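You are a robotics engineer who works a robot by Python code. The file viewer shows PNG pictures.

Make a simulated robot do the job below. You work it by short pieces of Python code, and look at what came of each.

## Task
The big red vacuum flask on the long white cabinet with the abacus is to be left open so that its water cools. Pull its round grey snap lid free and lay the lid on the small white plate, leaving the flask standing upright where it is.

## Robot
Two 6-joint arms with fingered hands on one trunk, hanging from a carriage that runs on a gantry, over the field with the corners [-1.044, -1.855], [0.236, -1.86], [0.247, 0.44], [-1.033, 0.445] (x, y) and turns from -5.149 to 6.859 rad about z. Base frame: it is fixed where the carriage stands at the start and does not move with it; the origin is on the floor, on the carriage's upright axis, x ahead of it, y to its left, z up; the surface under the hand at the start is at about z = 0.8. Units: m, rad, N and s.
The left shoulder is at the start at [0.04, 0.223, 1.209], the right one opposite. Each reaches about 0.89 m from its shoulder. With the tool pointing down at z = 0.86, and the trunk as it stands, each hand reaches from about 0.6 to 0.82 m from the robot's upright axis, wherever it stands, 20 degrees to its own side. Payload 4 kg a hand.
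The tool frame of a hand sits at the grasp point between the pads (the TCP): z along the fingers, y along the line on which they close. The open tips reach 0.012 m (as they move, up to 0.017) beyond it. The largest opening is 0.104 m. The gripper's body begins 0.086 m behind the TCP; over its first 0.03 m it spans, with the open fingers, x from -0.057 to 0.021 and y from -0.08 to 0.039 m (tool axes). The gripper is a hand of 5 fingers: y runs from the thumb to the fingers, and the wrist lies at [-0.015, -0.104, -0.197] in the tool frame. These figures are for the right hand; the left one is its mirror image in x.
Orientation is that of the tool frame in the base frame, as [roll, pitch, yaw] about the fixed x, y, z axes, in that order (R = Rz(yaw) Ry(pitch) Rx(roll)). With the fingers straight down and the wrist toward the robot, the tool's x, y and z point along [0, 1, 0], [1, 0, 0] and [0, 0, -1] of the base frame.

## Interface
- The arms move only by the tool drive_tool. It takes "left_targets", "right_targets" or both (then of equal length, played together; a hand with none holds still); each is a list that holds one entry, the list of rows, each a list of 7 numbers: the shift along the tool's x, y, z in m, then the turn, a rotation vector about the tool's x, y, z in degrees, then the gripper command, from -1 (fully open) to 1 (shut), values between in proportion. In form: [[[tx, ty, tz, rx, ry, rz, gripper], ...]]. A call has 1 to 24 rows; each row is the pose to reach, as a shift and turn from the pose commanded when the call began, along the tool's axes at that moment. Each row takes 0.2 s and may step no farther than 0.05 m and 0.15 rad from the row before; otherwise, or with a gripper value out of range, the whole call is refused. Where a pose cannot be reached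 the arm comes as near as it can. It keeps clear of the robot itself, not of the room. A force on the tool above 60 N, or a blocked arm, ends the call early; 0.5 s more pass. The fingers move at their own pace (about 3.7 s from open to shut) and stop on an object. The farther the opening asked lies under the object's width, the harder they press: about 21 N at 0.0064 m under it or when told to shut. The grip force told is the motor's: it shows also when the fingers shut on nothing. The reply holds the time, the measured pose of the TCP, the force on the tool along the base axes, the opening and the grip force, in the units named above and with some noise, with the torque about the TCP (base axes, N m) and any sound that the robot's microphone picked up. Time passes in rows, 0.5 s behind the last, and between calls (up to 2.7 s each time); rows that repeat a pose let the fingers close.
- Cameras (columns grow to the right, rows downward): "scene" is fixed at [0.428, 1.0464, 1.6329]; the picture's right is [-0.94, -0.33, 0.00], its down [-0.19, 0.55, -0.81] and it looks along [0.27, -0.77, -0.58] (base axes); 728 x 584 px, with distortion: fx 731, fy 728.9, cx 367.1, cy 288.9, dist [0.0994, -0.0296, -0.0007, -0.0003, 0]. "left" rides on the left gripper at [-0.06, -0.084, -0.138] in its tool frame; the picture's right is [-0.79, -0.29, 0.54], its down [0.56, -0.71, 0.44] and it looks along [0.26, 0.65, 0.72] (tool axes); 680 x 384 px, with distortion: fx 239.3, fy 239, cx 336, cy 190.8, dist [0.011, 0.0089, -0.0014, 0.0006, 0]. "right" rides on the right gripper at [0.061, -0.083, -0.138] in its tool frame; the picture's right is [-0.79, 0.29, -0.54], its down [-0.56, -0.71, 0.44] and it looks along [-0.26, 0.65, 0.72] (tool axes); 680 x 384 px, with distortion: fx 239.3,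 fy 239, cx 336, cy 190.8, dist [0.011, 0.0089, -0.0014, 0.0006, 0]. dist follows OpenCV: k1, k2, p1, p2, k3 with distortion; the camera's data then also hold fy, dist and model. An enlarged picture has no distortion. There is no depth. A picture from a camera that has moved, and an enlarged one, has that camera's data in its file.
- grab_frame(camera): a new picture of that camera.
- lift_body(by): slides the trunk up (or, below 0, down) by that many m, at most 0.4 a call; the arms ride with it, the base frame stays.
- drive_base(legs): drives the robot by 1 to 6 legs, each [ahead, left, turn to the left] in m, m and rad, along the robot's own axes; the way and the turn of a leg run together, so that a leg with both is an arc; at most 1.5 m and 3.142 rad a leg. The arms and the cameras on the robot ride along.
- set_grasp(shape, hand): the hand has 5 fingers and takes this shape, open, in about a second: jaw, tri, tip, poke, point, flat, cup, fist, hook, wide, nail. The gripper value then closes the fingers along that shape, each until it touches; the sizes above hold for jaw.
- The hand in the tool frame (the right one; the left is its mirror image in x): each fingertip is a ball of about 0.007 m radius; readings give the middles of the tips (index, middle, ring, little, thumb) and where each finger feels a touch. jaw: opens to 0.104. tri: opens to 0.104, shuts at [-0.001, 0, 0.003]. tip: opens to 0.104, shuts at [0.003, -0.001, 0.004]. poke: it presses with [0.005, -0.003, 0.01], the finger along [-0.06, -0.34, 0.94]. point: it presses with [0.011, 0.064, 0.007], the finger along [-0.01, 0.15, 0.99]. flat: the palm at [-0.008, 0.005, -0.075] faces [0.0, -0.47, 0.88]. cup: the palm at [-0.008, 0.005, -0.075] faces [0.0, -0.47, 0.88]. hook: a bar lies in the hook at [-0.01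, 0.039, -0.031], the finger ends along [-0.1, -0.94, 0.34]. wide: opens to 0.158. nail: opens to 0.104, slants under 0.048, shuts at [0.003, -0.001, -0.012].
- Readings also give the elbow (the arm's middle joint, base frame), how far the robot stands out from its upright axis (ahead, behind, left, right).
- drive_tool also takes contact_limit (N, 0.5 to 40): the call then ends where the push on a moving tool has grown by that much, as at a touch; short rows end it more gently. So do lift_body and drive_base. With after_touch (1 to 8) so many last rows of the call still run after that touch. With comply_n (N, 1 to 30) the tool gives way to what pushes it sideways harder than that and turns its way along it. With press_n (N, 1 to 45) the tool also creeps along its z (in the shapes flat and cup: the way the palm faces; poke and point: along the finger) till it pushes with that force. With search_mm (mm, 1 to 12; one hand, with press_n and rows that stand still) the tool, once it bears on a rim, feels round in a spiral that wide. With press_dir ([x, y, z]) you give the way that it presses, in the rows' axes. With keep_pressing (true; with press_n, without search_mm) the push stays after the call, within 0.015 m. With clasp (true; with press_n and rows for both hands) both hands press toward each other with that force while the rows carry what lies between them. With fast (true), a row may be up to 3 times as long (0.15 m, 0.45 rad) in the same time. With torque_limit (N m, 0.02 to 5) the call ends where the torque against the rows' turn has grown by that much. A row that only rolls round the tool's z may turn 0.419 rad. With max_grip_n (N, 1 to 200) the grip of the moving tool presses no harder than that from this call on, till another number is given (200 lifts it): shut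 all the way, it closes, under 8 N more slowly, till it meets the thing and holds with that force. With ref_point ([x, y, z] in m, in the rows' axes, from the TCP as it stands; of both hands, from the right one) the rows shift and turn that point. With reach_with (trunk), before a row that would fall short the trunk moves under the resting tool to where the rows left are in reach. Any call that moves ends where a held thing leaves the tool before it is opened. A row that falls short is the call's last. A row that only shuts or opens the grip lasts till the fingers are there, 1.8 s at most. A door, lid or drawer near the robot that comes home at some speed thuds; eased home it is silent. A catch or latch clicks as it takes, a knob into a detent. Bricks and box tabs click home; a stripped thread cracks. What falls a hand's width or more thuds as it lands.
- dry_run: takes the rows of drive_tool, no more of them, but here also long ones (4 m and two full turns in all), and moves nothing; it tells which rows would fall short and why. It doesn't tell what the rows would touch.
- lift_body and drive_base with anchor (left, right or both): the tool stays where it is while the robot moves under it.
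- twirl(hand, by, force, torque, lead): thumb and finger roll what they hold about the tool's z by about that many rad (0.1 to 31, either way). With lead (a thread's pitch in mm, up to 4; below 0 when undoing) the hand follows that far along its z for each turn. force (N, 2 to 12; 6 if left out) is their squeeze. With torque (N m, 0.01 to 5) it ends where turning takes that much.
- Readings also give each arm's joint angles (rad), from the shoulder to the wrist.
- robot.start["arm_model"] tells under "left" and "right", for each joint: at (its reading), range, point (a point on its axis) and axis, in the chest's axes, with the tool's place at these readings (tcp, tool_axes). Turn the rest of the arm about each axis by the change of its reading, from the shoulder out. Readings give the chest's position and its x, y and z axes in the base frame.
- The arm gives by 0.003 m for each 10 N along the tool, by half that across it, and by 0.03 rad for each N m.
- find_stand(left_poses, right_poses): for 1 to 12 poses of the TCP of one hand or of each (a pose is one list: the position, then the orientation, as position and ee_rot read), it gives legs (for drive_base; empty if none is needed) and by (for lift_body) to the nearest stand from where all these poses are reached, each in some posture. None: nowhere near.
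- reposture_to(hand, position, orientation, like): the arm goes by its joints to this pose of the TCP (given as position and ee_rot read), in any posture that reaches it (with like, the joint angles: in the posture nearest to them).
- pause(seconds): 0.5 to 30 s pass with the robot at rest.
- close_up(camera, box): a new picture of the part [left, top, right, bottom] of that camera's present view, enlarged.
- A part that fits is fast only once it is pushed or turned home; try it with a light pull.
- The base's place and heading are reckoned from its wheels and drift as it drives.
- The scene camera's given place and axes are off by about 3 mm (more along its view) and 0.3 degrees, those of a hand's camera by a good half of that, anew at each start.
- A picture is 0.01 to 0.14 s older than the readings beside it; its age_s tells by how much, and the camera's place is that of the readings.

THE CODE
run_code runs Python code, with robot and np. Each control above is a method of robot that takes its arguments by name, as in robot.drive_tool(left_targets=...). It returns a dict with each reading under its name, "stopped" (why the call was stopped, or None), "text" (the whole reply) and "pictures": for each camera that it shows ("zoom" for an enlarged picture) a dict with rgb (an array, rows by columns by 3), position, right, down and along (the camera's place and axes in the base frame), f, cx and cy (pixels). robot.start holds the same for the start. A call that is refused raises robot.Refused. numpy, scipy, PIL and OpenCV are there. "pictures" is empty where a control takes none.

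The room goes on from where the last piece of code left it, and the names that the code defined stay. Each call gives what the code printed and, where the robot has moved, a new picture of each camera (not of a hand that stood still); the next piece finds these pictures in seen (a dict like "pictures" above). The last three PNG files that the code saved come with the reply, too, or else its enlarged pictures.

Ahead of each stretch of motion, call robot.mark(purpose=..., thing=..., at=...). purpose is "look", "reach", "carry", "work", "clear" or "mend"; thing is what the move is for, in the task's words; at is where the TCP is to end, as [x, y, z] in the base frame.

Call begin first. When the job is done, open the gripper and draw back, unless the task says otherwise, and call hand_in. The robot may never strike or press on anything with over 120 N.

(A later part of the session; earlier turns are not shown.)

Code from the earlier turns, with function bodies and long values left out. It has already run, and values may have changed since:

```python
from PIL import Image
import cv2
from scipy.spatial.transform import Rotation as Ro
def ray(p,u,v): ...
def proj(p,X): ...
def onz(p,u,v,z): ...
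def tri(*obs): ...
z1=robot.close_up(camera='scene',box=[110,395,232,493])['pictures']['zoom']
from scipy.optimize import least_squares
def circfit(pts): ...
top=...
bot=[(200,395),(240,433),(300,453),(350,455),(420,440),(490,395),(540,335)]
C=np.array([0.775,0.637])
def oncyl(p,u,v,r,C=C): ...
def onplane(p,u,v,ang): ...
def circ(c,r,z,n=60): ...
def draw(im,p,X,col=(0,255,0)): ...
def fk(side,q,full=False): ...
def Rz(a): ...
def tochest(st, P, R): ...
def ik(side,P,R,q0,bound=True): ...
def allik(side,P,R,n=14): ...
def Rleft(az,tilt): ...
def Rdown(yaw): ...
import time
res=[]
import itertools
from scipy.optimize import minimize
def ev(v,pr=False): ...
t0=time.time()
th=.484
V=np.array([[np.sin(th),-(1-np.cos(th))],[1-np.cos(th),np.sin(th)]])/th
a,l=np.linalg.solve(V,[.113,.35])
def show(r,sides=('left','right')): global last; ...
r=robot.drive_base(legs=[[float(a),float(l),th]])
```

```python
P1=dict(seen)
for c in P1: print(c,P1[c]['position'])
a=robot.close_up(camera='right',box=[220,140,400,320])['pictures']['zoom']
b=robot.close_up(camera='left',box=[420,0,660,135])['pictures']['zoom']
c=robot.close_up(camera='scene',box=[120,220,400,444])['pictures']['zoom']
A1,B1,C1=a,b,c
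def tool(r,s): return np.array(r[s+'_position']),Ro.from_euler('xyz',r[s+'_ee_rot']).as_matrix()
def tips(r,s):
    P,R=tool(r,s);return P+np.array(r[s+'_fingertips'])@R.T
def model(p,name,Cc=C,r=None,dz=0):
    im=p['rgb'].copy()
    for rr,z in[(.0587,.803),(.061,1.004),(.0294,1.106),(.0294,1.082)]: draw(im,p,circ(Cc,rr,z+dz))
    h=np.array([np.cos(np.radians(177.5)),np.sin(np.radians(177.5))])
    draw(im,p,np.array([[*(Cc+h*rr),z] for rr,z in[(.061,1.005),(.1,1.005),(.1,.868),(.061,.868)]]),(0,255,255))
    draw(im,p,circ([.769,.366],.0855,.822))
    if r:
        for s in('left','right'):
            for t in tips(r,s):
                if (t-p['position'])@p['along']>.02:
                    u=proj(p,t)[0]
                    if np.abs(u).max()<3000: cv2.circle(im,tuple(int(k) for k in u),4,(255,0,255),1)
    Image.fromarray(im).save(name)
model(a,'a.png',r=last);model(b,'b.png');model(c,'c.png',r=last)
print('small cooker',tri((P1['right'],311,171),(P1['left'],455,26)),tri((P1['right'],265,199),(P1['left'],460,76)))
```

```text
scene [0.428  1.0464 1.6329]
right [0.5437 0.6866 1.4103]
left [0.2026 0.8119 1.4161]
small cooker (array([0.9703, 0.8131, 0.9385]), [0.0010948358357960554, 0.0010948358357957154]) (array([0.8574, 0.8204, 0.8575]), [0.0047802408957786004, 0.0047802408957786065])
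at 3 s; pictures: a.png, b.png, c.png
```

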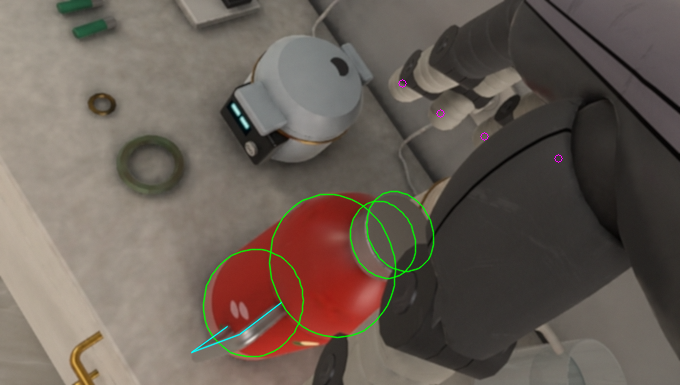

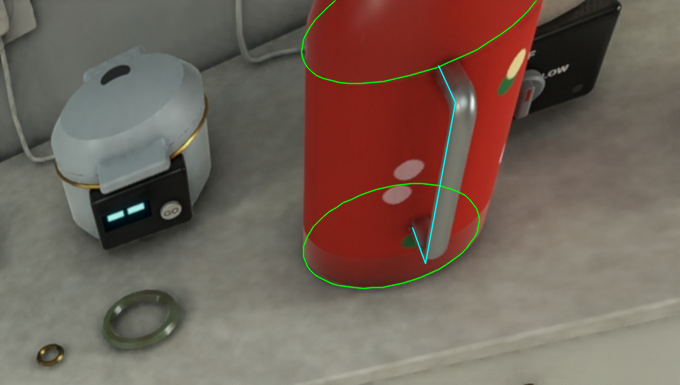

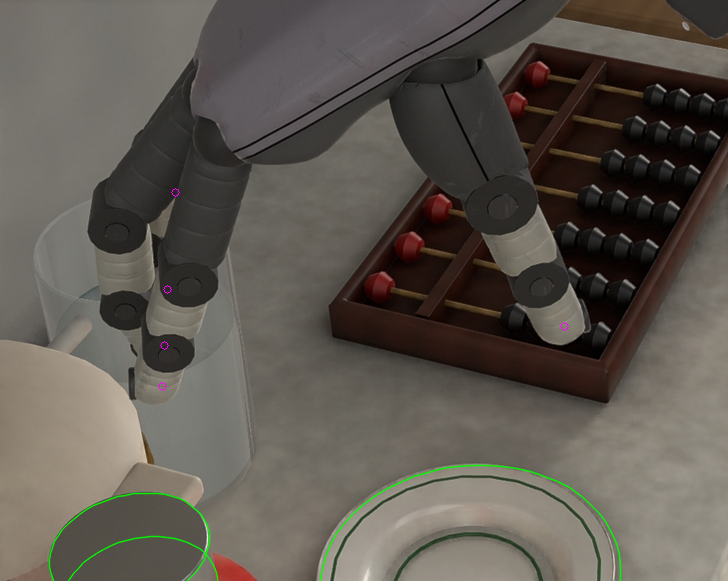

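```python
RL=Rleft(108,15);GL=np.array([*C,1.032]);preL=GL-0.085*RL[:,2]
RR=Rdown(5);hovR=np.array([*C,1.155])
robot.mark(purpose='reach',thing='red vacuum flask',at=GL.tolist())
r=robot.set_grasp(shape='wide',hand='left');show(r,('left',))
robot.mark(purpose='reach',thing='round grey snap lid',at=hovR.tolist())
r=robot.set_grasp(shape='tri',hand='right');show(r,('right',))
def stand(r): return (r['chest position'][0],r['chest position'][1],r['robot x, y, heading'][2],r['chest position'][2])
def rows_from(P0_,R0_,poses,grips):
    grips=np.broadcast_to(grips,len(poses))
    return [[*map(float,R0_.T@(P-P0_)),*map(float,np.degrees(Ro.from_matrix(R0_.T@R).as_rotvec())),float(g)] for (P,R),g in zip(poses,grips)]
def steps(P0_,R0_,poses):
    a=[(P0_,R0_)]+poses
    return max(np.linalg.norm(p[0]-q[0]) for p,q in zip(a,a[1:])),max(Ro.from_matrix(p[1].T@q[1]).magnitude() for p,q in zip(a,a[1:]))
def ease(n):
    t=np.arange(1,n+1)/n;return .35*t+.65*(3*t*t-2*t**3)
def bez(ctrl,s):
    c=[np.array(x,float) for x in ctrl]
    while len(c)>1:c=[(1-s)*a+s*b for a,b in zip(c,c[1:])]
    return c[0]
def slerp(R0_,R1_,s): return R0_@Ro.from_rotvec(s*Ro.from_matrix(R0_.T@R1_).as_rotvec()).as_matrix()
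def check(side,r,poses,every=1):
    q=np.array(r[side+'_joint angles']);st=stand(r)
    for i,(P,R) in enumerate(poses):
        q,e,m=ik(side,*tochest(st,P,R),q,False)
        if i%every==0 or i==len(poses)-1:print(side,i,P,q.round(2),round(e,4),round(m,2))
n=18
PL,RL0=tool(last,'left');PR,RR0=tool(last,'right')
pl=[(bez([PL,PL+[.2,0,-.06],preL-.10*RL[:,2],preL],s),slerp(RL0,RL,min(1,s*1.05))) for s in ease(n)]
pr=[(bez([PR,PR+[.06,-.03,-.05],hovR],s),slerp(RR0,RR,s)) for s in ease(n)]
print(steps(PL,RL0,pl),steps(PR,RR0,pr));check('left',last,pl,2);check('right',last,pr,2)
rl=rows_from(PL,RL0,pl,-1);rr=rows_from(PR,RR0,pr,-.7)
print(robot.dry_run(left_targets=[rl],right_targets=[rr])['text'])
```

```text
stopped: None t 3.5 base [0.1159, 0.3453, 0.483] [0.1168, 0.3453, 1.2099]
   left_position [0.2477, 0.9042, 1.2772]
   left_ee_rot [-3.141, 0.001, 2.053]
   left_contact_force [0.2, 0.7, 0.3]
   left_moment [-0.02, 0.02, 0.02]
   left_opening 0.1538
   left_gripper_force 0.1
   left_shape wide
   left_fingertips [[-0.0138, 0.0838, -0.0162], [0.0099, 0.085, -0.0162], [0.0336, 0.0843, -0.0176], [0.059, 0.0734, -0.0343], [0.001, -0.0843, -0.0139]]
   left_joint angles [0.56, 2.089, 0.0, 2.154, 1.97, -1.22, 0.532]
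   left_elbow [-0.147, 0.797, 1.3688]
stopped: None t 4.5 base [0.1159, 0.3453, 0.483] [0.1168, 0.3453, 1.2098]
   right_position [0.6451, 0.6708, 1.2725]
   right_ee_rot [3.138, 0.003, 2.047]
   right_contact_force [-0.5, 1.2, -0.2]
   right_moment [0.0, 0.0, -0.05]
   right_opening 0.104
   right_gripper_force 0.0
   right_shape tri
   right_fingertips [[0.0113, 0.0581, 0.0022], [-0.0097, 0.0589, 0.0045], [-0.0261, -0.0054, -0.0514], [-0.0421, -0.0095, -0.0546], [0.0008, -0.0587, 0.0016]]
   right_joint angles [1.513, -0.389, 0.0, 1.122, 2.859, 2.011, -2.96]
   right_elbow [0.479, 0.4302, 1.2215]
(np.float64(0.05085563859625044), 0.10149448133087882) (np.float64(0.013166825350349189), 0.02854583905642729)
left 0 [0.263  0.904  1.2724] [ 0.48  2.15  0.    2.13  2.03 -1.12  0.52] 0.0 0.38
left 2 [0.3137 0.901  1.2555] [ 0.25  2.34  0.    2.04  2.27 -0.84  0.41] 0.0 0.22
left 4 [0.3867 0.8912 1.2283] [-0.07  2.59  0.    1.85  2.85 -0.62  0.04] 0.0 -0.02
left 6 [0.4736 0.8721 1.1926] [-0.38  2.75  0.    1.58  3.48 -0.66 -0.36] 0.0 -0.62
left 8 [0.5625 0.8441 1.1528] [-0.68  2.86  0.    1.31  3.91 -0.78 -0.54] 0.0 -1.05
left 10 [0.6405 0.8103 1.1151] [-0.95  2.95  0.    1.04  4.21 -0.91 -0.57] 0.0 -1.35
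left 12 [0.6982 0.7754 1.0852] [-1.17  3.02  0.    0.79  4.42 -1.   -0.53] 0.0 -1.56
left 14 [0.7322 0.7445 1.0658] [-1.34  3.07  0.    0.59  4.57 -1.06 -0.47] 0.0 -1.71
left 16 [0.7469 0.722  1.0562] [-1.42  3.1   0.    0.5   4.66 -1.07 -0.45] 0.0 -1.79
left 17 [0.7496 0.7151 1.054 ] [-1.42  3.11  0.    0.51  4.67 -1.06 -0.46] 0.0 -1.8
right 0 [0.6481 0.6693 1.27  ] [ 1.5  -0.39  0.    1.14  2.85  2.02 -2.96] 0.0 -0.01
right 2 [0.658  0.6647 1.2617] [ 1.48 -0.38  0.    1.15  2.83  2.01 -2.95] 0.0 -0.0
right 4 [0.672  0.6589 1.2497] [ 1.45 -0.36  0.    1.16  2.81  1.99 -2.94] 0.0 0.02
right 6 [0.6889 0.6528 1.2348] [ 1.43 -0.35  0.    1.15  2.79  1.97 -2.91] 0.0 0.04
right 8 [0.7076 0.6473 1.2181] [ 1.41 -0.33  0.    1.13  2.77  1.93 -2.88] 0.0 0.07
right 10 [0.7267 0.643  1.2007] [ 1.39 -0.31  0.    1.1   2.75  1.89 -2.84] 0.0 0.1
right 12 [0.7447 0.6399 1.1838] [ 1.38 -0.29  0.    1.05  2.74  1.85 -2.79] 0.0 0.11
right 14 [0.7602 0.6381 1.1692] [ 1.38 -0.27  0.    0.99  2.73  1.8  -2.75] 0.0 0.13
right 16 [0.7715 0.6372 1.1584] [ 1.39 -0.26  0.    0.94  2.72  1.76 -2.71] 0.0 0.14
right 17 [0.775 0.637 1.155] [ 1.39 -0.26  0.    0.92  2.72  1.75 -2.7 ] 0.0 0.14
left hand would fall short: row 6, 7, 8, 9, 10, 11, 12, 13, 14, 15, 16, 17, 18 (row 6: joint 2 at its end (1 is at the shoulder); short by 0.048 m and 0.087 rad; another posture of the arm reaches the last pose; with reach_with the robot looks for a place from which the rows are in reach)
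left fingertips at the last pose, as now bent (base frame): [[0.827, 0.753, 1.071], [0.826, 0.758, 1.048], [0.823, 0.768, 1.026], [0.807, 0.788, 1.005], [0.666, 0.702, 1.057]]
right fingertips at the last pose, as now bent (base frame): [[0.833, 0.653, 1.153], [0.835, 0.632, 1.152], [0.771, 0.611, 1.208], [0.769, 0.594, 1.212], [0.717, 0.632, 1.154]]
at 4 s; pictures: scene, left
```

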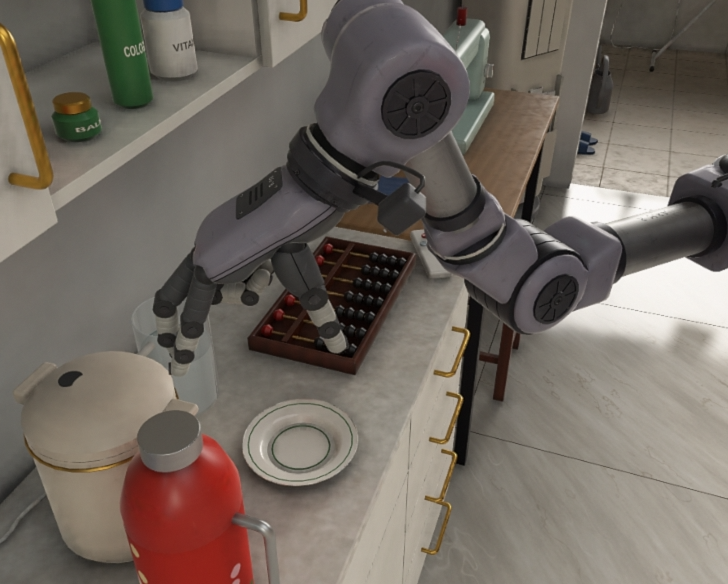

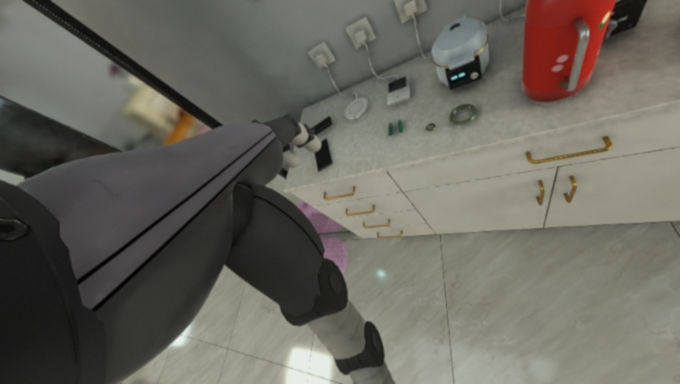

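```python
st=stand(last)
for back in (0,.085,.12,.15):
    print(back,allik('left',*tochest(st,GL-back*RL[:,2],RL)))
preL=GL-.12*RL[:,2]
qg,e,m=ik('left',*tochest(st,preL,RL),[.9,-.1,0,1.0,1.0,-1.1,.4],False)
q0=np.array(last['left_joint angles']);B=Rz(st[2]);o=np.array([st[0],st[1],st[3]])
for s in np.linspace(0,1,11):
    P,R,pts=fk('left',q0+s*(qg-q0),True);P=o+B@P
    d=(preL-PL)/np.linalg.norm(preL-PL)
    print(round(s,1),P,'off',round(np.linalg.norm(np.cross(P-PL,d)),3),'z axis',(B@R)[:,2].round(2),'elbow',(o+B@pts[3]).round(2),'wrist',(o+B@pts[5]).round(2))
```

```text
0 [(array([ 0.9234, -0.1651,  0.    ,  1.0388,  1.0088, -1.1394,  0.3998]), np.float64(0.24))]
0.085 [(array([ 0.988 , -0.01  ,  0.    ,  0.9995,  1.1495, -1.2186,  0.3848]), np.float64(0.39))]
0.12 [(array([ 1.0293,  0.0518,  0.    ,  0.9472,  1.2085, -1.2473,  0.3598]), np.float64(0.45))]
0.15 [(array([ 1.0748,  0.1024,  0.    ,  0.8796,  1.2567, -1.2717,  0.326 ]), np.float64(0.5))]
0.0 [0.2474 0.905  1.2772] off 0.001 z axis [-0.  0. -1.] elbow [-0.15  0.8   1.37] wrist [0.15 0.87 1.47]
0.1 [0.2709 0.9415 1.2873] off 0.045 z axis [ 0.18 -0.08 -0.98] elbow [-0.14  0.83  1.31] wrist [0.14 0.92 1.46]
0.2 [0.2953 0.9779 1.2862] off 0.086 z axis [ 0.34 -0.17 -0.92] elbow [-0.11  0.86  1.26] wrist [0.13 0.97 1.44]
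0.3 [0.3252 1.0103 1.2727] off 0.125 z axis [ 0.47 -0.26 -0.85] elbow [-0.07  0.89  1.2 ] wrist [0.14 1.02 1.4 ]
0.4 [0.3641 1.0338 1.2478] off 0.159 z axis [ 0.55 -0.36 -0.75] elbow [-0.02  0.89  1.16] wrist [0.17 1.06 1.35]
0.5 [0.4143 1.0432 1.2141] off 0.184 z axis [ 0.6  -0.47 -0.65] elbow [0.03 0.89 1.12] wrist [0.21 1.09 1.3 ]
0.6 [0.4754 1.0334 1.1759] off 0.194 z axis [ 0.61 -0.57 -0.55] elbow [0.09 0.88 1.08] wrist [0.27 1.09 1.25]
0.7 [0.5446 1.0002 1.1378] off 0.184 z axis [ 0.59 -0.67 -0.46] elbow [0.15 0.86 1.06] wrist [0.34 1.08 1.19]
0.8 [0.6166 0.9412 1.1043] off 0.15 z axis [ 0.52 -0.76 -0.38] elbow [0.21 0.82 1.05] wrist [0.42 1.04 1.15]
0.9 [0.6842 0.8561 1.0788] off 0.089 z axis [ 0.43 -0.85 -0.31] elbow [0.27 0.77 1.05] wrist [0.5  0.98 1.12]
1.0 [0.7392 0.7472 1.0631] off 0.0 z axis [ 0.3  -0.92 -0.26] elbow [0.31 0.72 1.06] wrist [0.58 0.9  1.1 ]
at 4 s; pictures: none, as the robot has not moved
```

```python
robot.mark(purpose='reach',thing='red vacuum flask',at=preL.tolist())
r=robot.reposture_to(hand='left',position=preL.tolist(),orientation=Ro.from_matrix(RL).as_euler('xyz').tolist(),like=qg.tolist());show(r)
```

```text
stopped: None t 8.7 base [0.1159, 0.3453, 0.483] [0.1167, 0.3453, 1.2102]
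   left_position [0.7389, 0.7463, 1.0635]
   left_ee_rot [-3.138, 1.309, 1.892]
   left_contact_force [0.4, -0.9, 0.1]
   left_moment [0.01, 0.02, -0.01]
   left_opening 0.1563
   left_gripper_force 0.0
   left_shape wide
   left_fingertips [[-0.0143, 0.0848, -0.0173], [0.0101, 0.0863, -0.0163], [0.034, 0.086, -0.0204], [0.0594, 0.0772, -0.0389], [0.001, -0.0843, -0.0139]]
   left_joint angles [1.025, 0.052, 0.0, 0.956, 1.204, -1.244, 0.367]
   left_elbow [0.3163, 0.72, 1.0587]
   right_position [0.6449, 0.6709, 1.2723]
   right_ee_rot [3.138, 0.003, 2.049]
   right_contact_force [0.0, 0.0, 0.2]
   right_moment [-0.03, -0.01, 0.02]
   right_opening 0.104
   right_gripper_force 0.1
   right_shape tri
   right_fingertips [[0.0113, 0.0581, 0.0022], [-0.0097, 0.0589, 0.0045], [-0.0263, -0.0073, -0.0555], [-0.0423, -0.01, -0.0624], [-0.0007, -0.06, 0.0025]]
   right_joint angles [1.513, -0.391, 0.0, 1.122, 2.859, 2.011, -2.96]
   right_elbow [0.479, 0.4302, 1.2215]
at 9 s; pictures: scene, left
```

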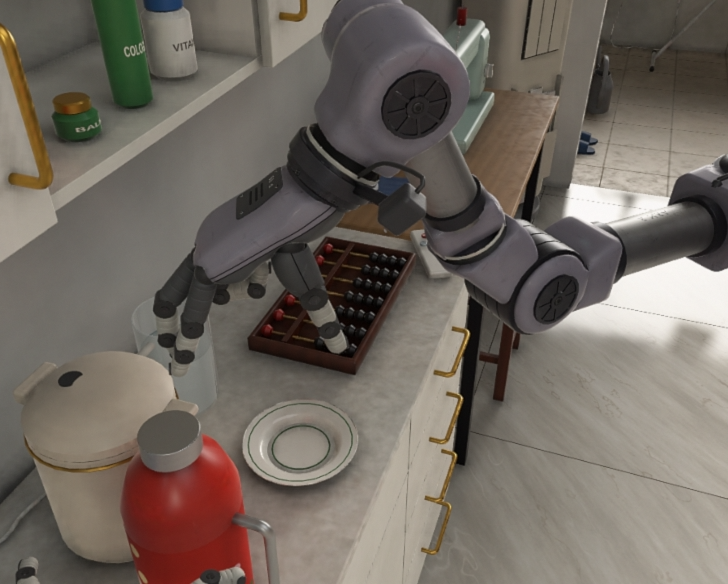

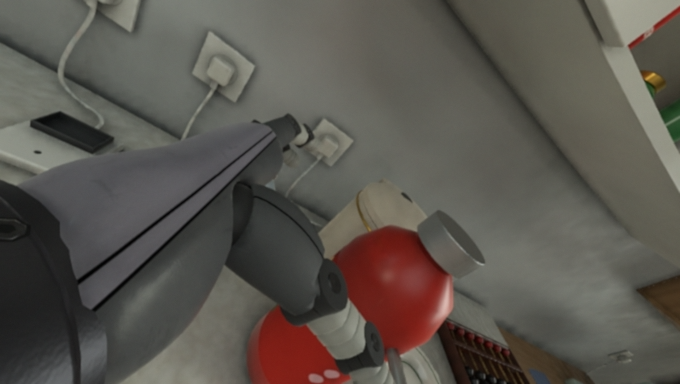

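```python
P2=dict(seen)
L2=robot.close_up(camera='left',box=[390,195,530,295])['pictures']['zoom']
Image.fromarray(L2['rgb']).save('a.png');model(L2,'b.png');model(P2['left'],'c.png',r=last)
```

```text
at 9 s; pictures: a.png, b.png, c.png
```

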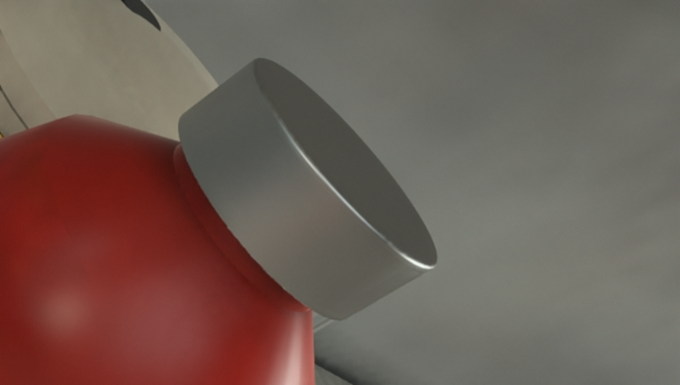

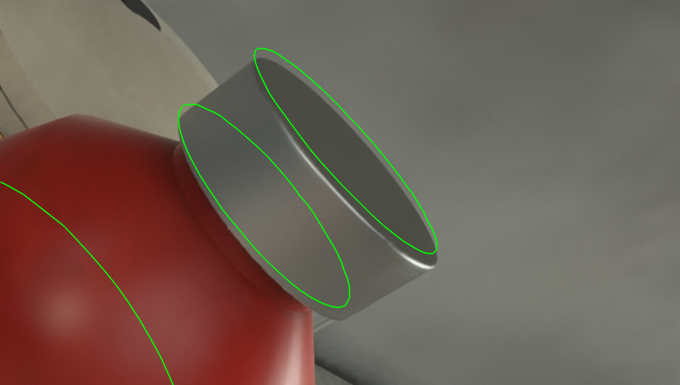

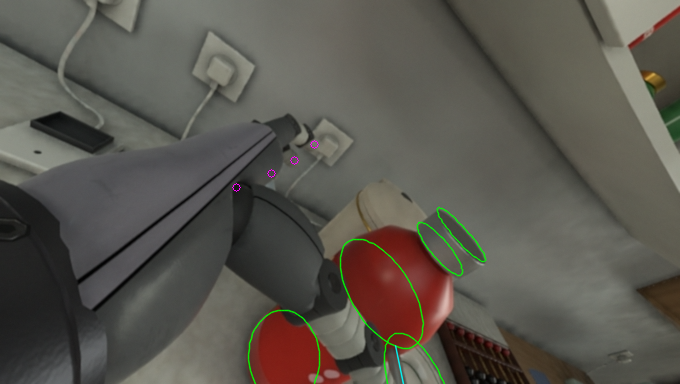

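```python
def fitlid(obs,x0):
    def f(q):
        out=[]
        for p,tp,bt in obs:
            for pts,z in((tp,q[2]),(bt,q[2]-q[4])):
                if not pts: continue
                X=circ(q[:2],q[3],z,720);uv=proj(p,X);sc=np.linalg.norm(X[0]-p['position'])/p['f']
                out+= [cv2.pointPolygonTest(uv.astype(np.float32),(float(u),float(v)),True)*sc for u,v in pts]
        return np.array(out)
    r=least_squares(f,x0,diff_step=1e-4);return r.x,np.abs(r.fun).max()
tL=[(259,58),(300,84),(350,133),(400,193),(430,238),(437,260),(425,267),(390,244),(340,196),(295,144),(262,92)]
bL=[(178,126),(188,162),(222,222),(270,277),(310,309),(338,320)]
q,e=fitlid([(z1,top,bot),(L2,tL,bL)],[.775,.637,1.106,.0294,.024]);print(q,e)
print(fitlid([(L2,tL,bL)],q))
C=np.array([.774,.6385])
GL=np.array([*C,1.031])+.003*RL[:,2];hovR=np.array([*C,1.14])
n=12
PL,RL0=tool(last,'left');PR,RR0=tool(last,'right')
pl=[(bez([PL,GL],s),slerp(RL0,RL,s)) for s in ease(n)]
pr=[(bez([PR,PR+[.07,-.03,-.055],hovR],s),slerp(RR0,RR,s)) for s in ease(n)]
rl=rows_from(PL,RL0,pl,-1);rr=rows_from(PR,RR0,pr,-.65)
d=robot.dry_run(left_targets=[rl],right_targets=[rr]);print(d['text'])
if 'fall short' not in d['text'] and np.linalg.norm(q[:2]-C)<.006:
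    robot.mark(purpose='reach',thing='red vacuum flask',at=GL.tolist())
    r=robot.drive_tool(left_targets=[rl],right_targets=[rr]);show(r)
```

```text
[0.7767 0.6337 1.1031 0.03   0.0238] 0.0020805077127542663
(array([0.6819, 0.7553, 1.1362, 0.0115, 0.0093]), np.float64(0.0002984367985596222))
every row is in reach
left fingertips at the last pose, as now bent (base frame): [[0.852, 0.675, 1.048], [0.851, 0.68, 1.024], [0.848, 0.69, 1.002], [0.832, 0.711, 0.982], [0.691, 0.624, 1.033]]
right fingertips at the last pose, as now bent (base frame): [[0.832, 0.654, 1.138], [0.835, 0.633, 1.137], [0.77, 0.612, 1.196], [0.769, 0.596, 1.203], [0.715, 0.633, 1.139]]
stopped: None t 11.6 base [0.1159, 0.3453, 0.483] [0.1167, 0.3453, 1.2102]
   left_position [0.7738, 0.6372, 1.0306]
   left_ee_rot [-3.141, 1.307, 1.881]
   left_contact_force [-0.9, 0.7, -0.3]
   left_moment [-0.01, -0.02, 0.01]
   left_opening 0.1563
   left_gripper_force 0.0
   left_shape wide
   left_fingertips [[-0.0143, 0.0848, -0.0173], [0.0101, 0.0863, -0.0163], [0.034, 0.086, -0.0204], [0.0594, 0.0772, -0.0389], [0.001, -0.0843, -0.0139]]
   left_joint angles [0.925, -0.161, 0.0, 1.033, 1.016, -1.141, 0.393]
   left_elbow [0.3312, 0.6481, 1.03]
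   left joints allow a turn about the tool's z of [0.524, -1.047]
   right_position [0.7743, 0.6364, 1.1404]
   right_ee_rot [3.139, 0.002, 1.663]
   right_contact_force [0.6, 0.5, -0.5]
   right_moment [0.0, -0.01, -0.01]
   right_opening 0.0863
   right_gripper_force 0.1
   right_shape tri
   right_fingertips [[0.0096, 0.0506, 0.004], [-0.0102, 0.0496, 0.004], [-0.0263, -0.0073, -0.0555], [-0.0423, -0.01, -0.0624], [0.0011, -0.0509, 0.0034]]
   right_joint angles [1.358, -0.264, 0.0, 0.941, 2.714, 1.737, -2.704]
   right_elbow [0.5069, 0.3985, 1.1703]
   right joints allow a turn about the tool's z of [0.349, -0.175]
at 12 s; pictures: scene, right, left
```

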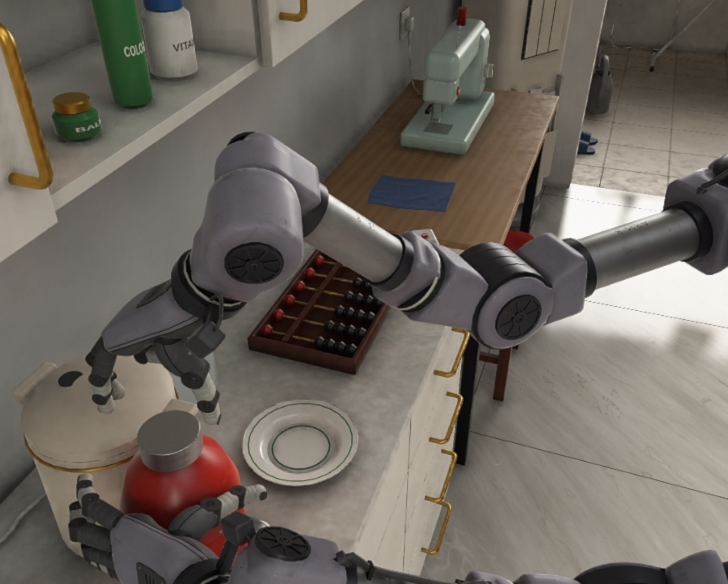

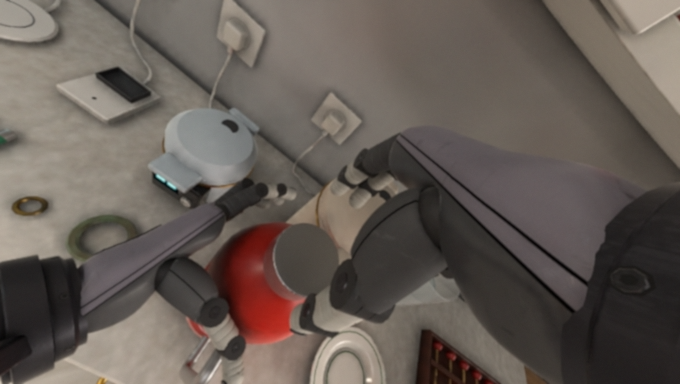

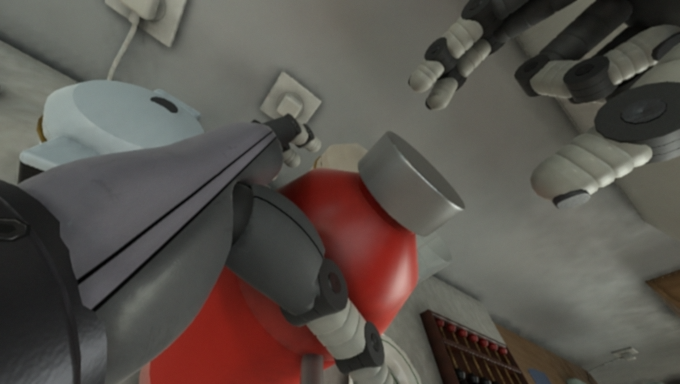

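```python
P3=dict(seen)
L3=robot.close_up(camera='left',box=[310,120,530,245])['pictures']['zoom']
R3=robot.close_up(camera='right',box=[215,210,395,312])['pictures']['zoom']
def lidov(p,name,c,zt=1.104):
    im=p['rgb'].copy();draw(im,p,circ(c,.0297,zt));draw(im,p,circ(c,.0297,zt-.024));Image.fromarray(im).save(name)
lidov(L3,'a.png',C);lidov(R3,'b.png',C)
Image.fromarray(P1['right']['rgb'][0:170,130:350]).resize((880,680),Image.BICUBIC).save('c.png')
```

```text
at 12 s; pictures: a.png, b.png, c.png
```

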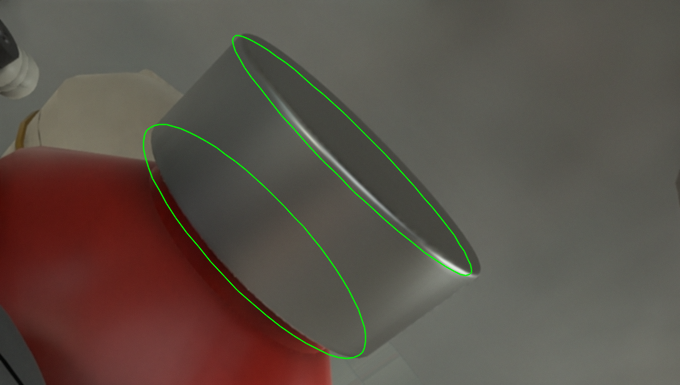

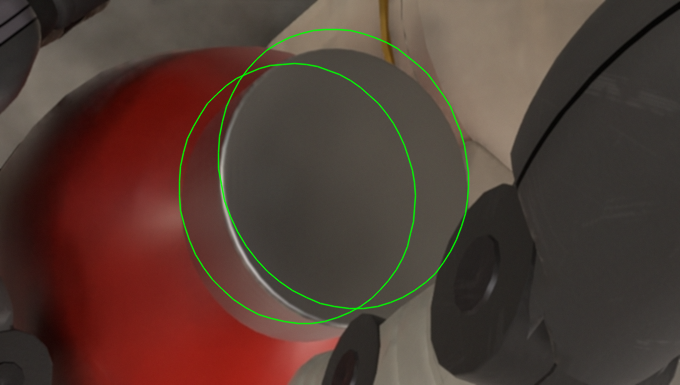

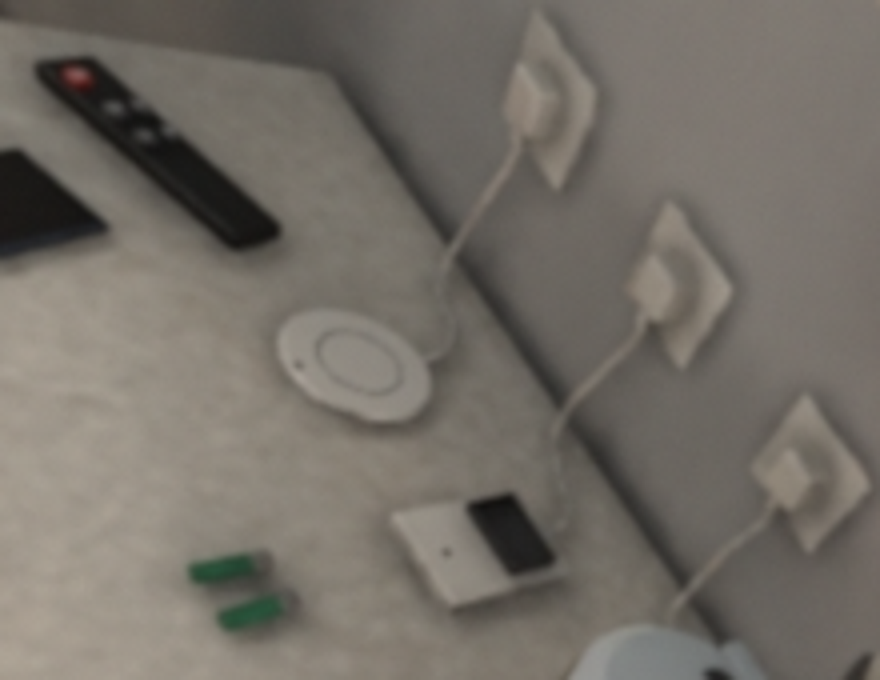

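```python
tR=[(222,175),(232,120),(265,75),(335,49),(400,68),(448,120),(468,185),(235,240),(275,296),(340,326)]
for z in (1.102,1.105,1.108):print(z,circfit([onz(R3,u,v,z) for u,v in tR]))
La=robot.close_up(camera='left',box=[340,20,680,245])['pictures']['zoom']
Sa=robot.close_up(camera='scene',box=[50,350,290,545])['pictures']['zoom']
Ra=robot.close_up(camera='right',box=[200,150,440,384])['pictures']['zoom']
model(La,'a.png',C,last,-.002);model(Sa,'b.png',C,last,-.002);model(Ra,'c.png',C,last,-.002)
```

```text
1.102 (array([0.7716, 0.6355, 0.0294]), np.float64(0.00016783631019085324))
1.105 (array([0.7701, 0.6364, 0.0289]), np.float64(0.00016494921767039664))
1.108 (array([0.7686, 0.6374, 0.0284]), np.float64(0.00016206212513757146))
at 12 s; pictures: a.png, b.png, c.png
```

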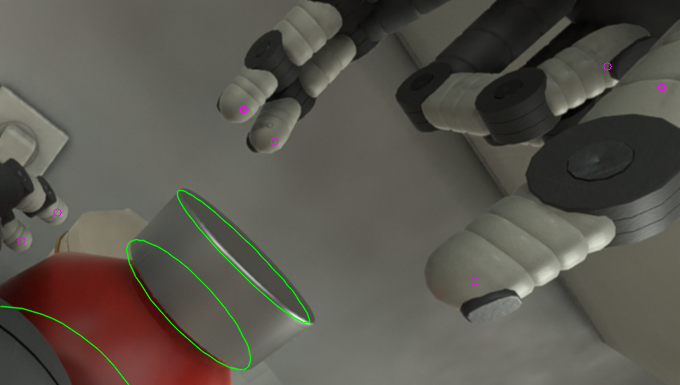

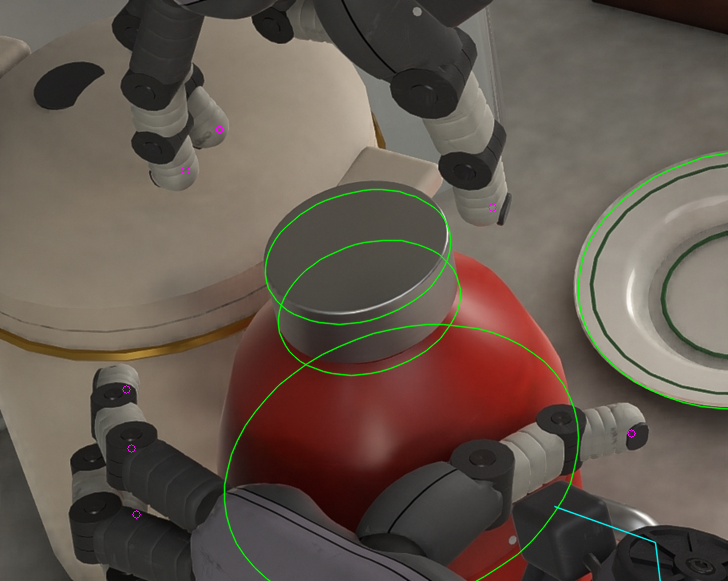

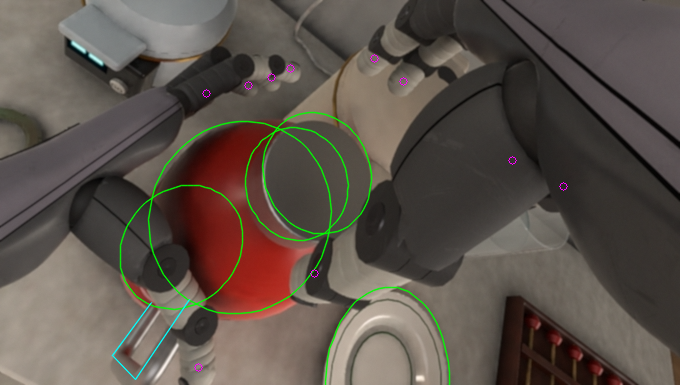

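```python
C=np.array([.7715,.6362]);GR=np.array([*C,1.0945])
n=10
PL,RL0=tool(last,'left');PR,RR0=tool(last,'right')
GL=PL-.002*RL0[:,1]
ss=np.r_[ease(7),1,1,1]
pl=[(PL+(GL-PL)*min(1,(i+1)/3),RL0) for i in range(n)]
pr=[(bez([PR,GR],s),RR0) for s in ss]
robot.mark(purpose='reach',thing='round grey snap lid, with the flask held',at=GR.tolist())
r=robot.drive_tool(left_targets=[rows_from(PL,RL0,pl,1)],right_targets=[rows_from(PR,RR0,pr,-.55)]);show(r)
```

```text
stopped: None t 14.7 base [0.1158, 0.3453, 0.483] [0.1161, 0.3453, 1.2105]
   left_position [0.7727, 0.6378, 1.0309]
   left_ee_rot [3.118, 1.305, 1.856]
   left_contact_force [-2.9, 1.5, 4.4]
   left_mean force [0.9, 2.51, 2.01]
   left_moment [0.11, -0.02, 0.0]
   left_opening 0.0954
   left_gripper_force 20.9
   left_shape wide
   left_fingertips [[-0.0111, 0.0553, 0.0033], [0.01, 0.0609, 0.0035], [0.0316, 0.0616, -0.0007], [0.0551, 0.055, -0.0183], [-0.0015, -0.0607, 0.0006]]
   left_touch [[-0.01, 0.0497, -0.0121], [0.0105, 0.0569, 0.0029], [0.0315, 0.057, -0.0021], None, [-0.0018, -0.0527, -0.0143]]
   left_joint angles [0.92, -0.159, 0.0, 1.045, 1.014, -1.145, 0.394]
   left_elbow [0.3297, 0.6469, 1.031]
   left joints allow a turn about the tool's z of [0.524, -1.047]
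   right_position [0.7718, 0.6372, 1.0969]
   right_ee_rot [3.139, 0.001, 1.663]
   right_contact_force [0.2, -0.3, -0.2]
   right_mean force [0.27, -0.04, -0.21]
   right_moment [0.03, -0.01, 0.05]
   right_opening 0.0798
   right_gripper_force 0.1
   right_shape tri
   right_fingertips [[0.0102, 0.0477, 0.0038], [-0.0104, 0.0471, 0.0039], [-0.0263, -0.0073, -0.0555], [-0.0423, -0.01, -0.0624], [0.0003, -0.0478, 0.0032]]
   right_joint angles [1.237, -0.276, 0.0, 1.038, 2.684, 1.71, -2.714]
   right_elbow [0.4984, 0.3962, 1.13]
   right joints allow a turn about the tool's z of [0.524, -0.175]
at 15 s; pictures: scene, right, left
```

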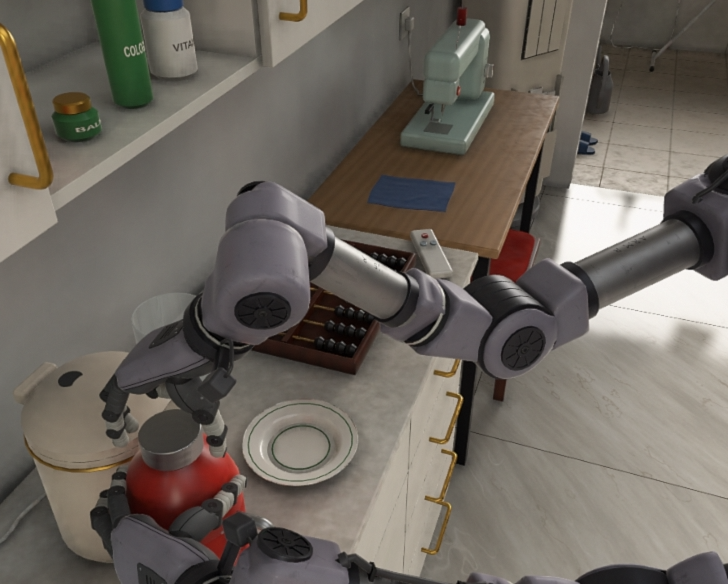

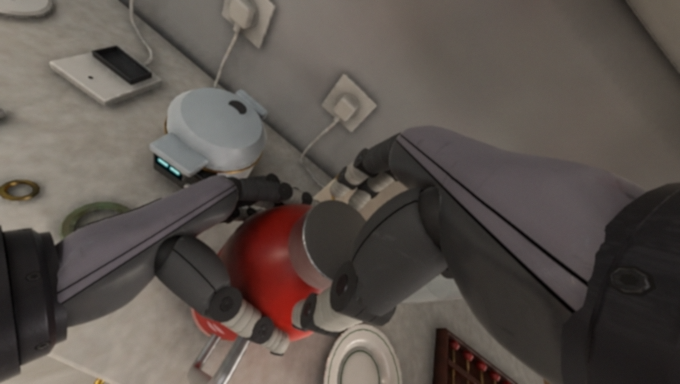

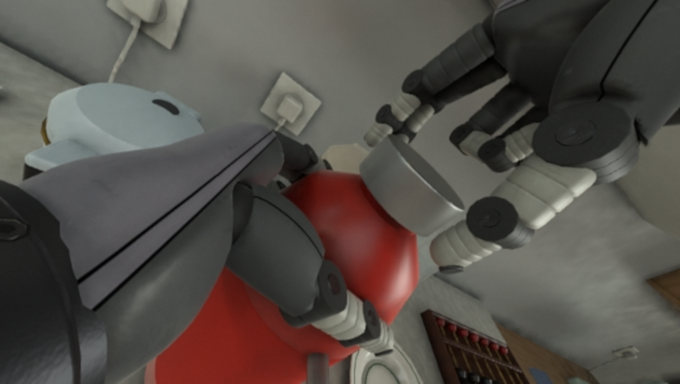

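```python
La=robot.close_up(camera='left',box=[320,90,560,290])['pictures']['zoom']
Sa=robot.close_up(camera='scene',box=[70,370,290,555])['pictures']['zoom']
model(La,'a.png',C,last,-.002);Image.fromarray(Sa['rgb']).save('b.png')
print(tips(last,'right'))
```

```text
[[0.8184 0.6517 1.0932]
 [0.8197 0.6312 1.0931]
 [0.7668 0.6104 1.1524]
 [0.7656 0.5942 1.1593]
 [0.7242 0.6331 1.0936]]
at 15 s; pictures: a.png, b.png
```

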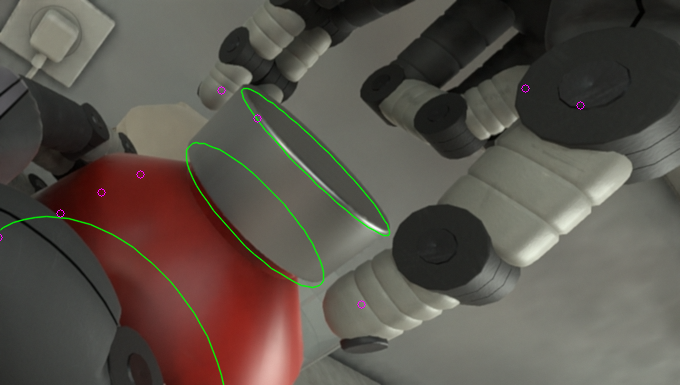

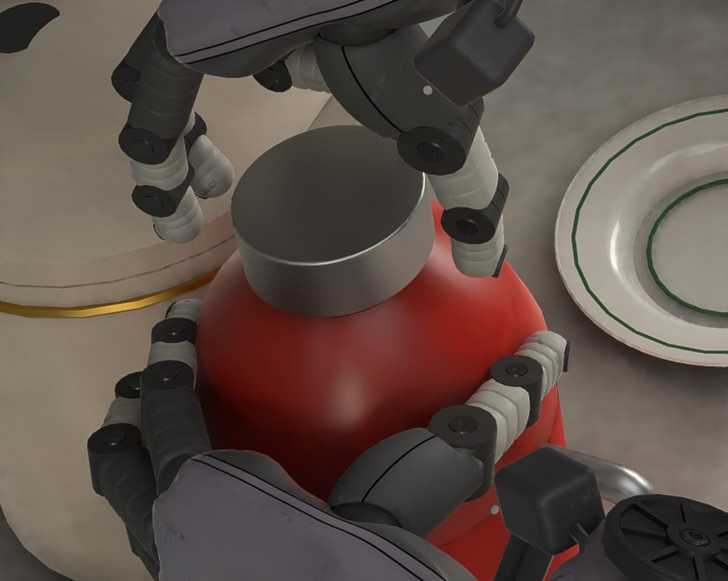

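```python
robot.mark(purpose='reach',thing='round grey snap lid',at=[.7718,.6367,1.095])
r=robot.drive_tool(right_targets=[[[-.0005,0,.002,0,0,0,1]]*7]);show(r)
La=robot.close_up(camera='left',box=[320,90,560,290])['pictures']['zoom']
Sa=robot.close_up(camera='scene',box=[70,370,290,555])['pictures']['zoom']
```

```text
stopped: None t 16.6 base [0.1159, 0.3453, 0.483] [0.1166, 0.345, 1.2105]
   left_position [0.7734, 0.6375, 1.0318]
   left_ee_rot [3.128, 1.306, 1.868]
   left_contact_force [-1.1, 0.8, 4.3]
   left_mean force [-0.46, 1.35, 4.03]
   left_moment [0.01, 0.13, 0.1]
   left_opening 0.0949
   left_gripper_force 20.8
   left_shape wide
   left_fingertips [[-0.0104, 0.0543, 0.0024], [0.01, 0.0609, 0.0035], [0.0306, 0.0612, -0.0005], [0.054, 0.053, -0.0172], [-0.0008, -0.061, 0.0017]]
   left_touch [[-0.009, 0.0501, 0.0021], [0.0111, 0.0573, 0.003], [0.0309, 0.0575, -0.0019], [0.0536, 0.0457, -0.0188], [-0.0006, -0.0535, -0.0145]]
   left_joint angles [0.922, -0.162, 0.0, 1.045, 1.011, -1.145, 0.4]
   left_elbow [0.3297, 0.6469, 1.031]
   right_position [0.7702, 0.6353, 1.0933]
   right_ee_rot [3.139, 0.002, 1.663]
   right_contact_force [0.5, 0.2, 0.5]
   right_mean force [0.43, -0.18, 0.11]
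   right_moment [-0.02, 0.04, -0.02]
   right_opening 0.0487
   right_gripper_force 20.8
   right_shape tri
   right_fingertips [[0.008, 0.0335, 0.0048], [-0.0098, 0.0343, 0.0048], [-0.0262, -0.0067, -0.0608], [-0.0418, -0.0104, -0.066], [-0.0012, -0.0314, 0.0031]]
   right_touch [[0.0075, 0.0282, 0.0038], [-0.0097, 0.0302, 0.0036], None, None, [0.0001, -0.0272, 0.0033]]
   right_joint angles [1.229, -0.278, 0.0, 1.049, 2.683, 1.71, -2.716]
   right_elbow [0.4963, 0.3956, 1.1277]
   right joints allow a turn about the tool's z of [0.524, -0.175]
at 17 s; pictures: scene, right, 035_zoom.png, 036_zoom.png
```

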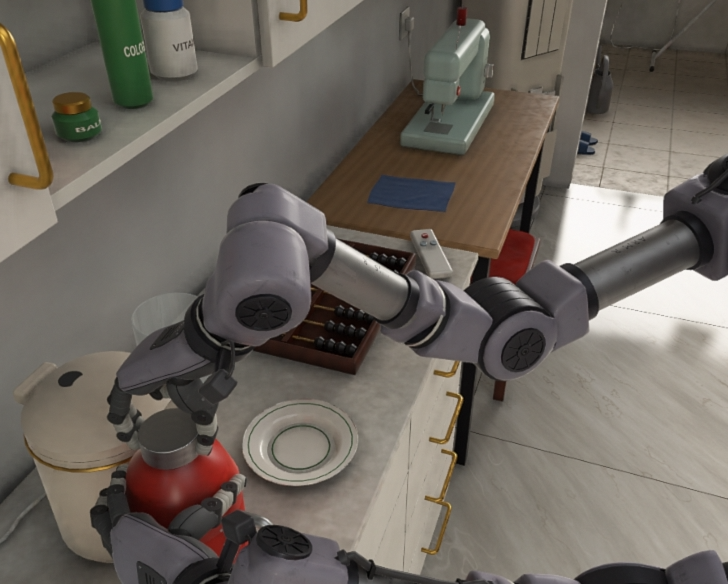

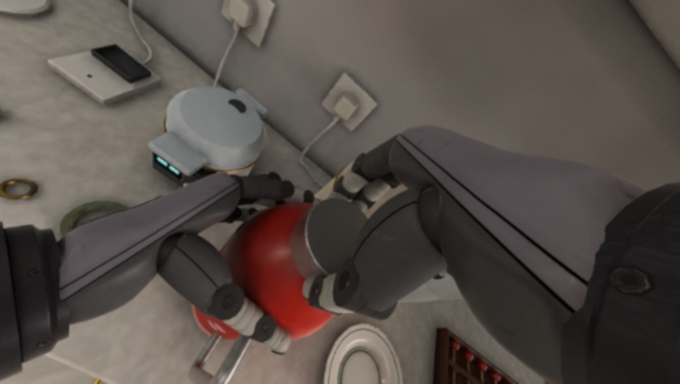

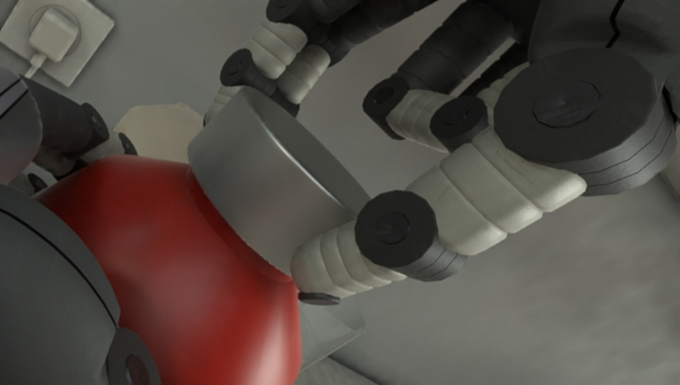

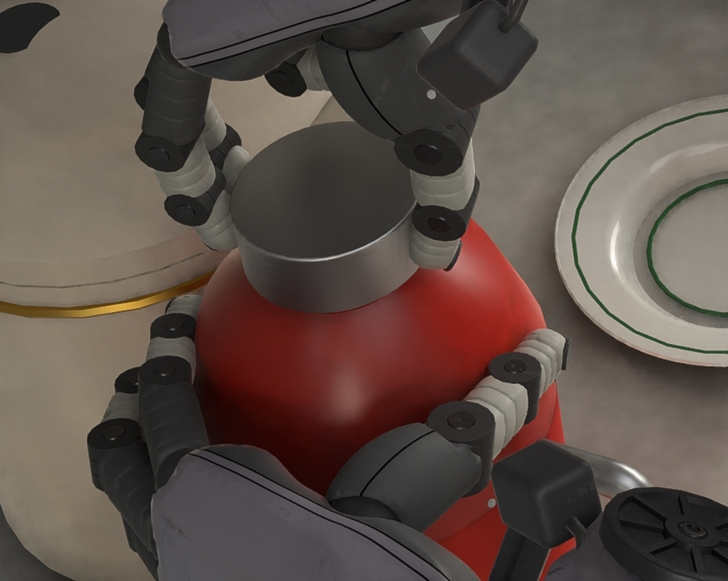

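```python
zgrip=last['right_position'][2]
robot.mark(purpose='work',thing='round grey snap lid',at=[.770,.635,1.125])
dz=np.cumsum([.0015]*4+[.002]*7+[.003]*4)
r=robot.drive_tool(right_targets=[[[0,0,-float(d),0,0,0,1] for d in dz]]);show(r);print(r['text'][-300:])
La=robot.close_up(camera='left',box=[320,70,580,290])['pictures']['zoom']
Sa=robot.close_up(camera='scene',box=[70,370,290,555])['pictures']['zoom']
```

```text
stopped: None t 20.1 base [0.1159, 0.3453, 0.483] [0.1164, 0.3452, 1.2105]
   left_position [0.7731, 0.6377, 1.0318]
   left_ee_rot [3.128, 1.305, 1.873]
   left_contact_force [-1.3, 1.7, 5.4]
   left_moment [0.07, 0.09, 0.13]
   left_opening 0.0946
   left_gripper_force 21.4
   left_shape wide
   left_fingertips [[-0.0104, 0.0543, 0.0024], [0.01, 0.0609, 0.0035], [0.0311, 0.0611, 0.0003], [0.0555, 0.0559, -0.0194], [-0.0008, -0.061, 0.0017]]
   left_touch [[-0.0088, 0.05, 0.0019], [0.0107, 0.057, 0.0033], [0.0306, 0.0576, -0.0012], None, [-0.0006, -0.0529, -0.0145]]
   left_joint angles [0.918, -0.162, 0.0, 1.049, 1.007, -1.143, 0.401]
   left_elbow [0.3321, 0.6449, 1.0246]
   right_position [0.7724, 0.6378, 1.1238]
   right_ee_rot [3.139, 0.002, 1.663]
   right_contact_force [-0.2, 0.3, -0.6]
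   right_moment [0.01, -0.03, 0.01]
   right_opening 0.0479
   right_gripper_force 20.7
   right_shape tri
   right_fingertips [[0.0085, 0.0339, 0.0042], [-0.0098, 0.0343, 0.0048], [-0.0264, -0.004, -0.0661], [-0.0435, -0.0071, -0.0711], [0.0009, -0.0322, 0.0032]]
   right_touch [[0.0089, 0.0285, 0.0039], [-0.0093, 0.0298, 0.0035], None, None, [0.0021, -0.0277, 0.003]]
   right_joint angles [1.311, -0.272, 0.0, 0.988, 2.7, 1.735, -2.71]
   right_elbow [0.5041, 0.3987, 1.1541]
   right joints allow a turn about the tool's z of [0.524, -0.175]
  * heard pop
ool's z of: [0.524, -0.175]
trunk travel left (down, up): [-0.382, 0.418]
robot x, y, heading: [0.1159, 0.3453, 0.483]
stands out: [0.801, 0.094, 0.287, 0.291]
chest position: [0.1164, 0.3452, 1.2105]
chest axes: [[0.8863, 0.463, 0.0002], [-0.463, 0.8863, 0.0003], [-0.0001, -0.0003, 1.0]]
heard: pop
at 20 s; pictures: scene, right, 039_zoom.png, 040_zoom.png
```

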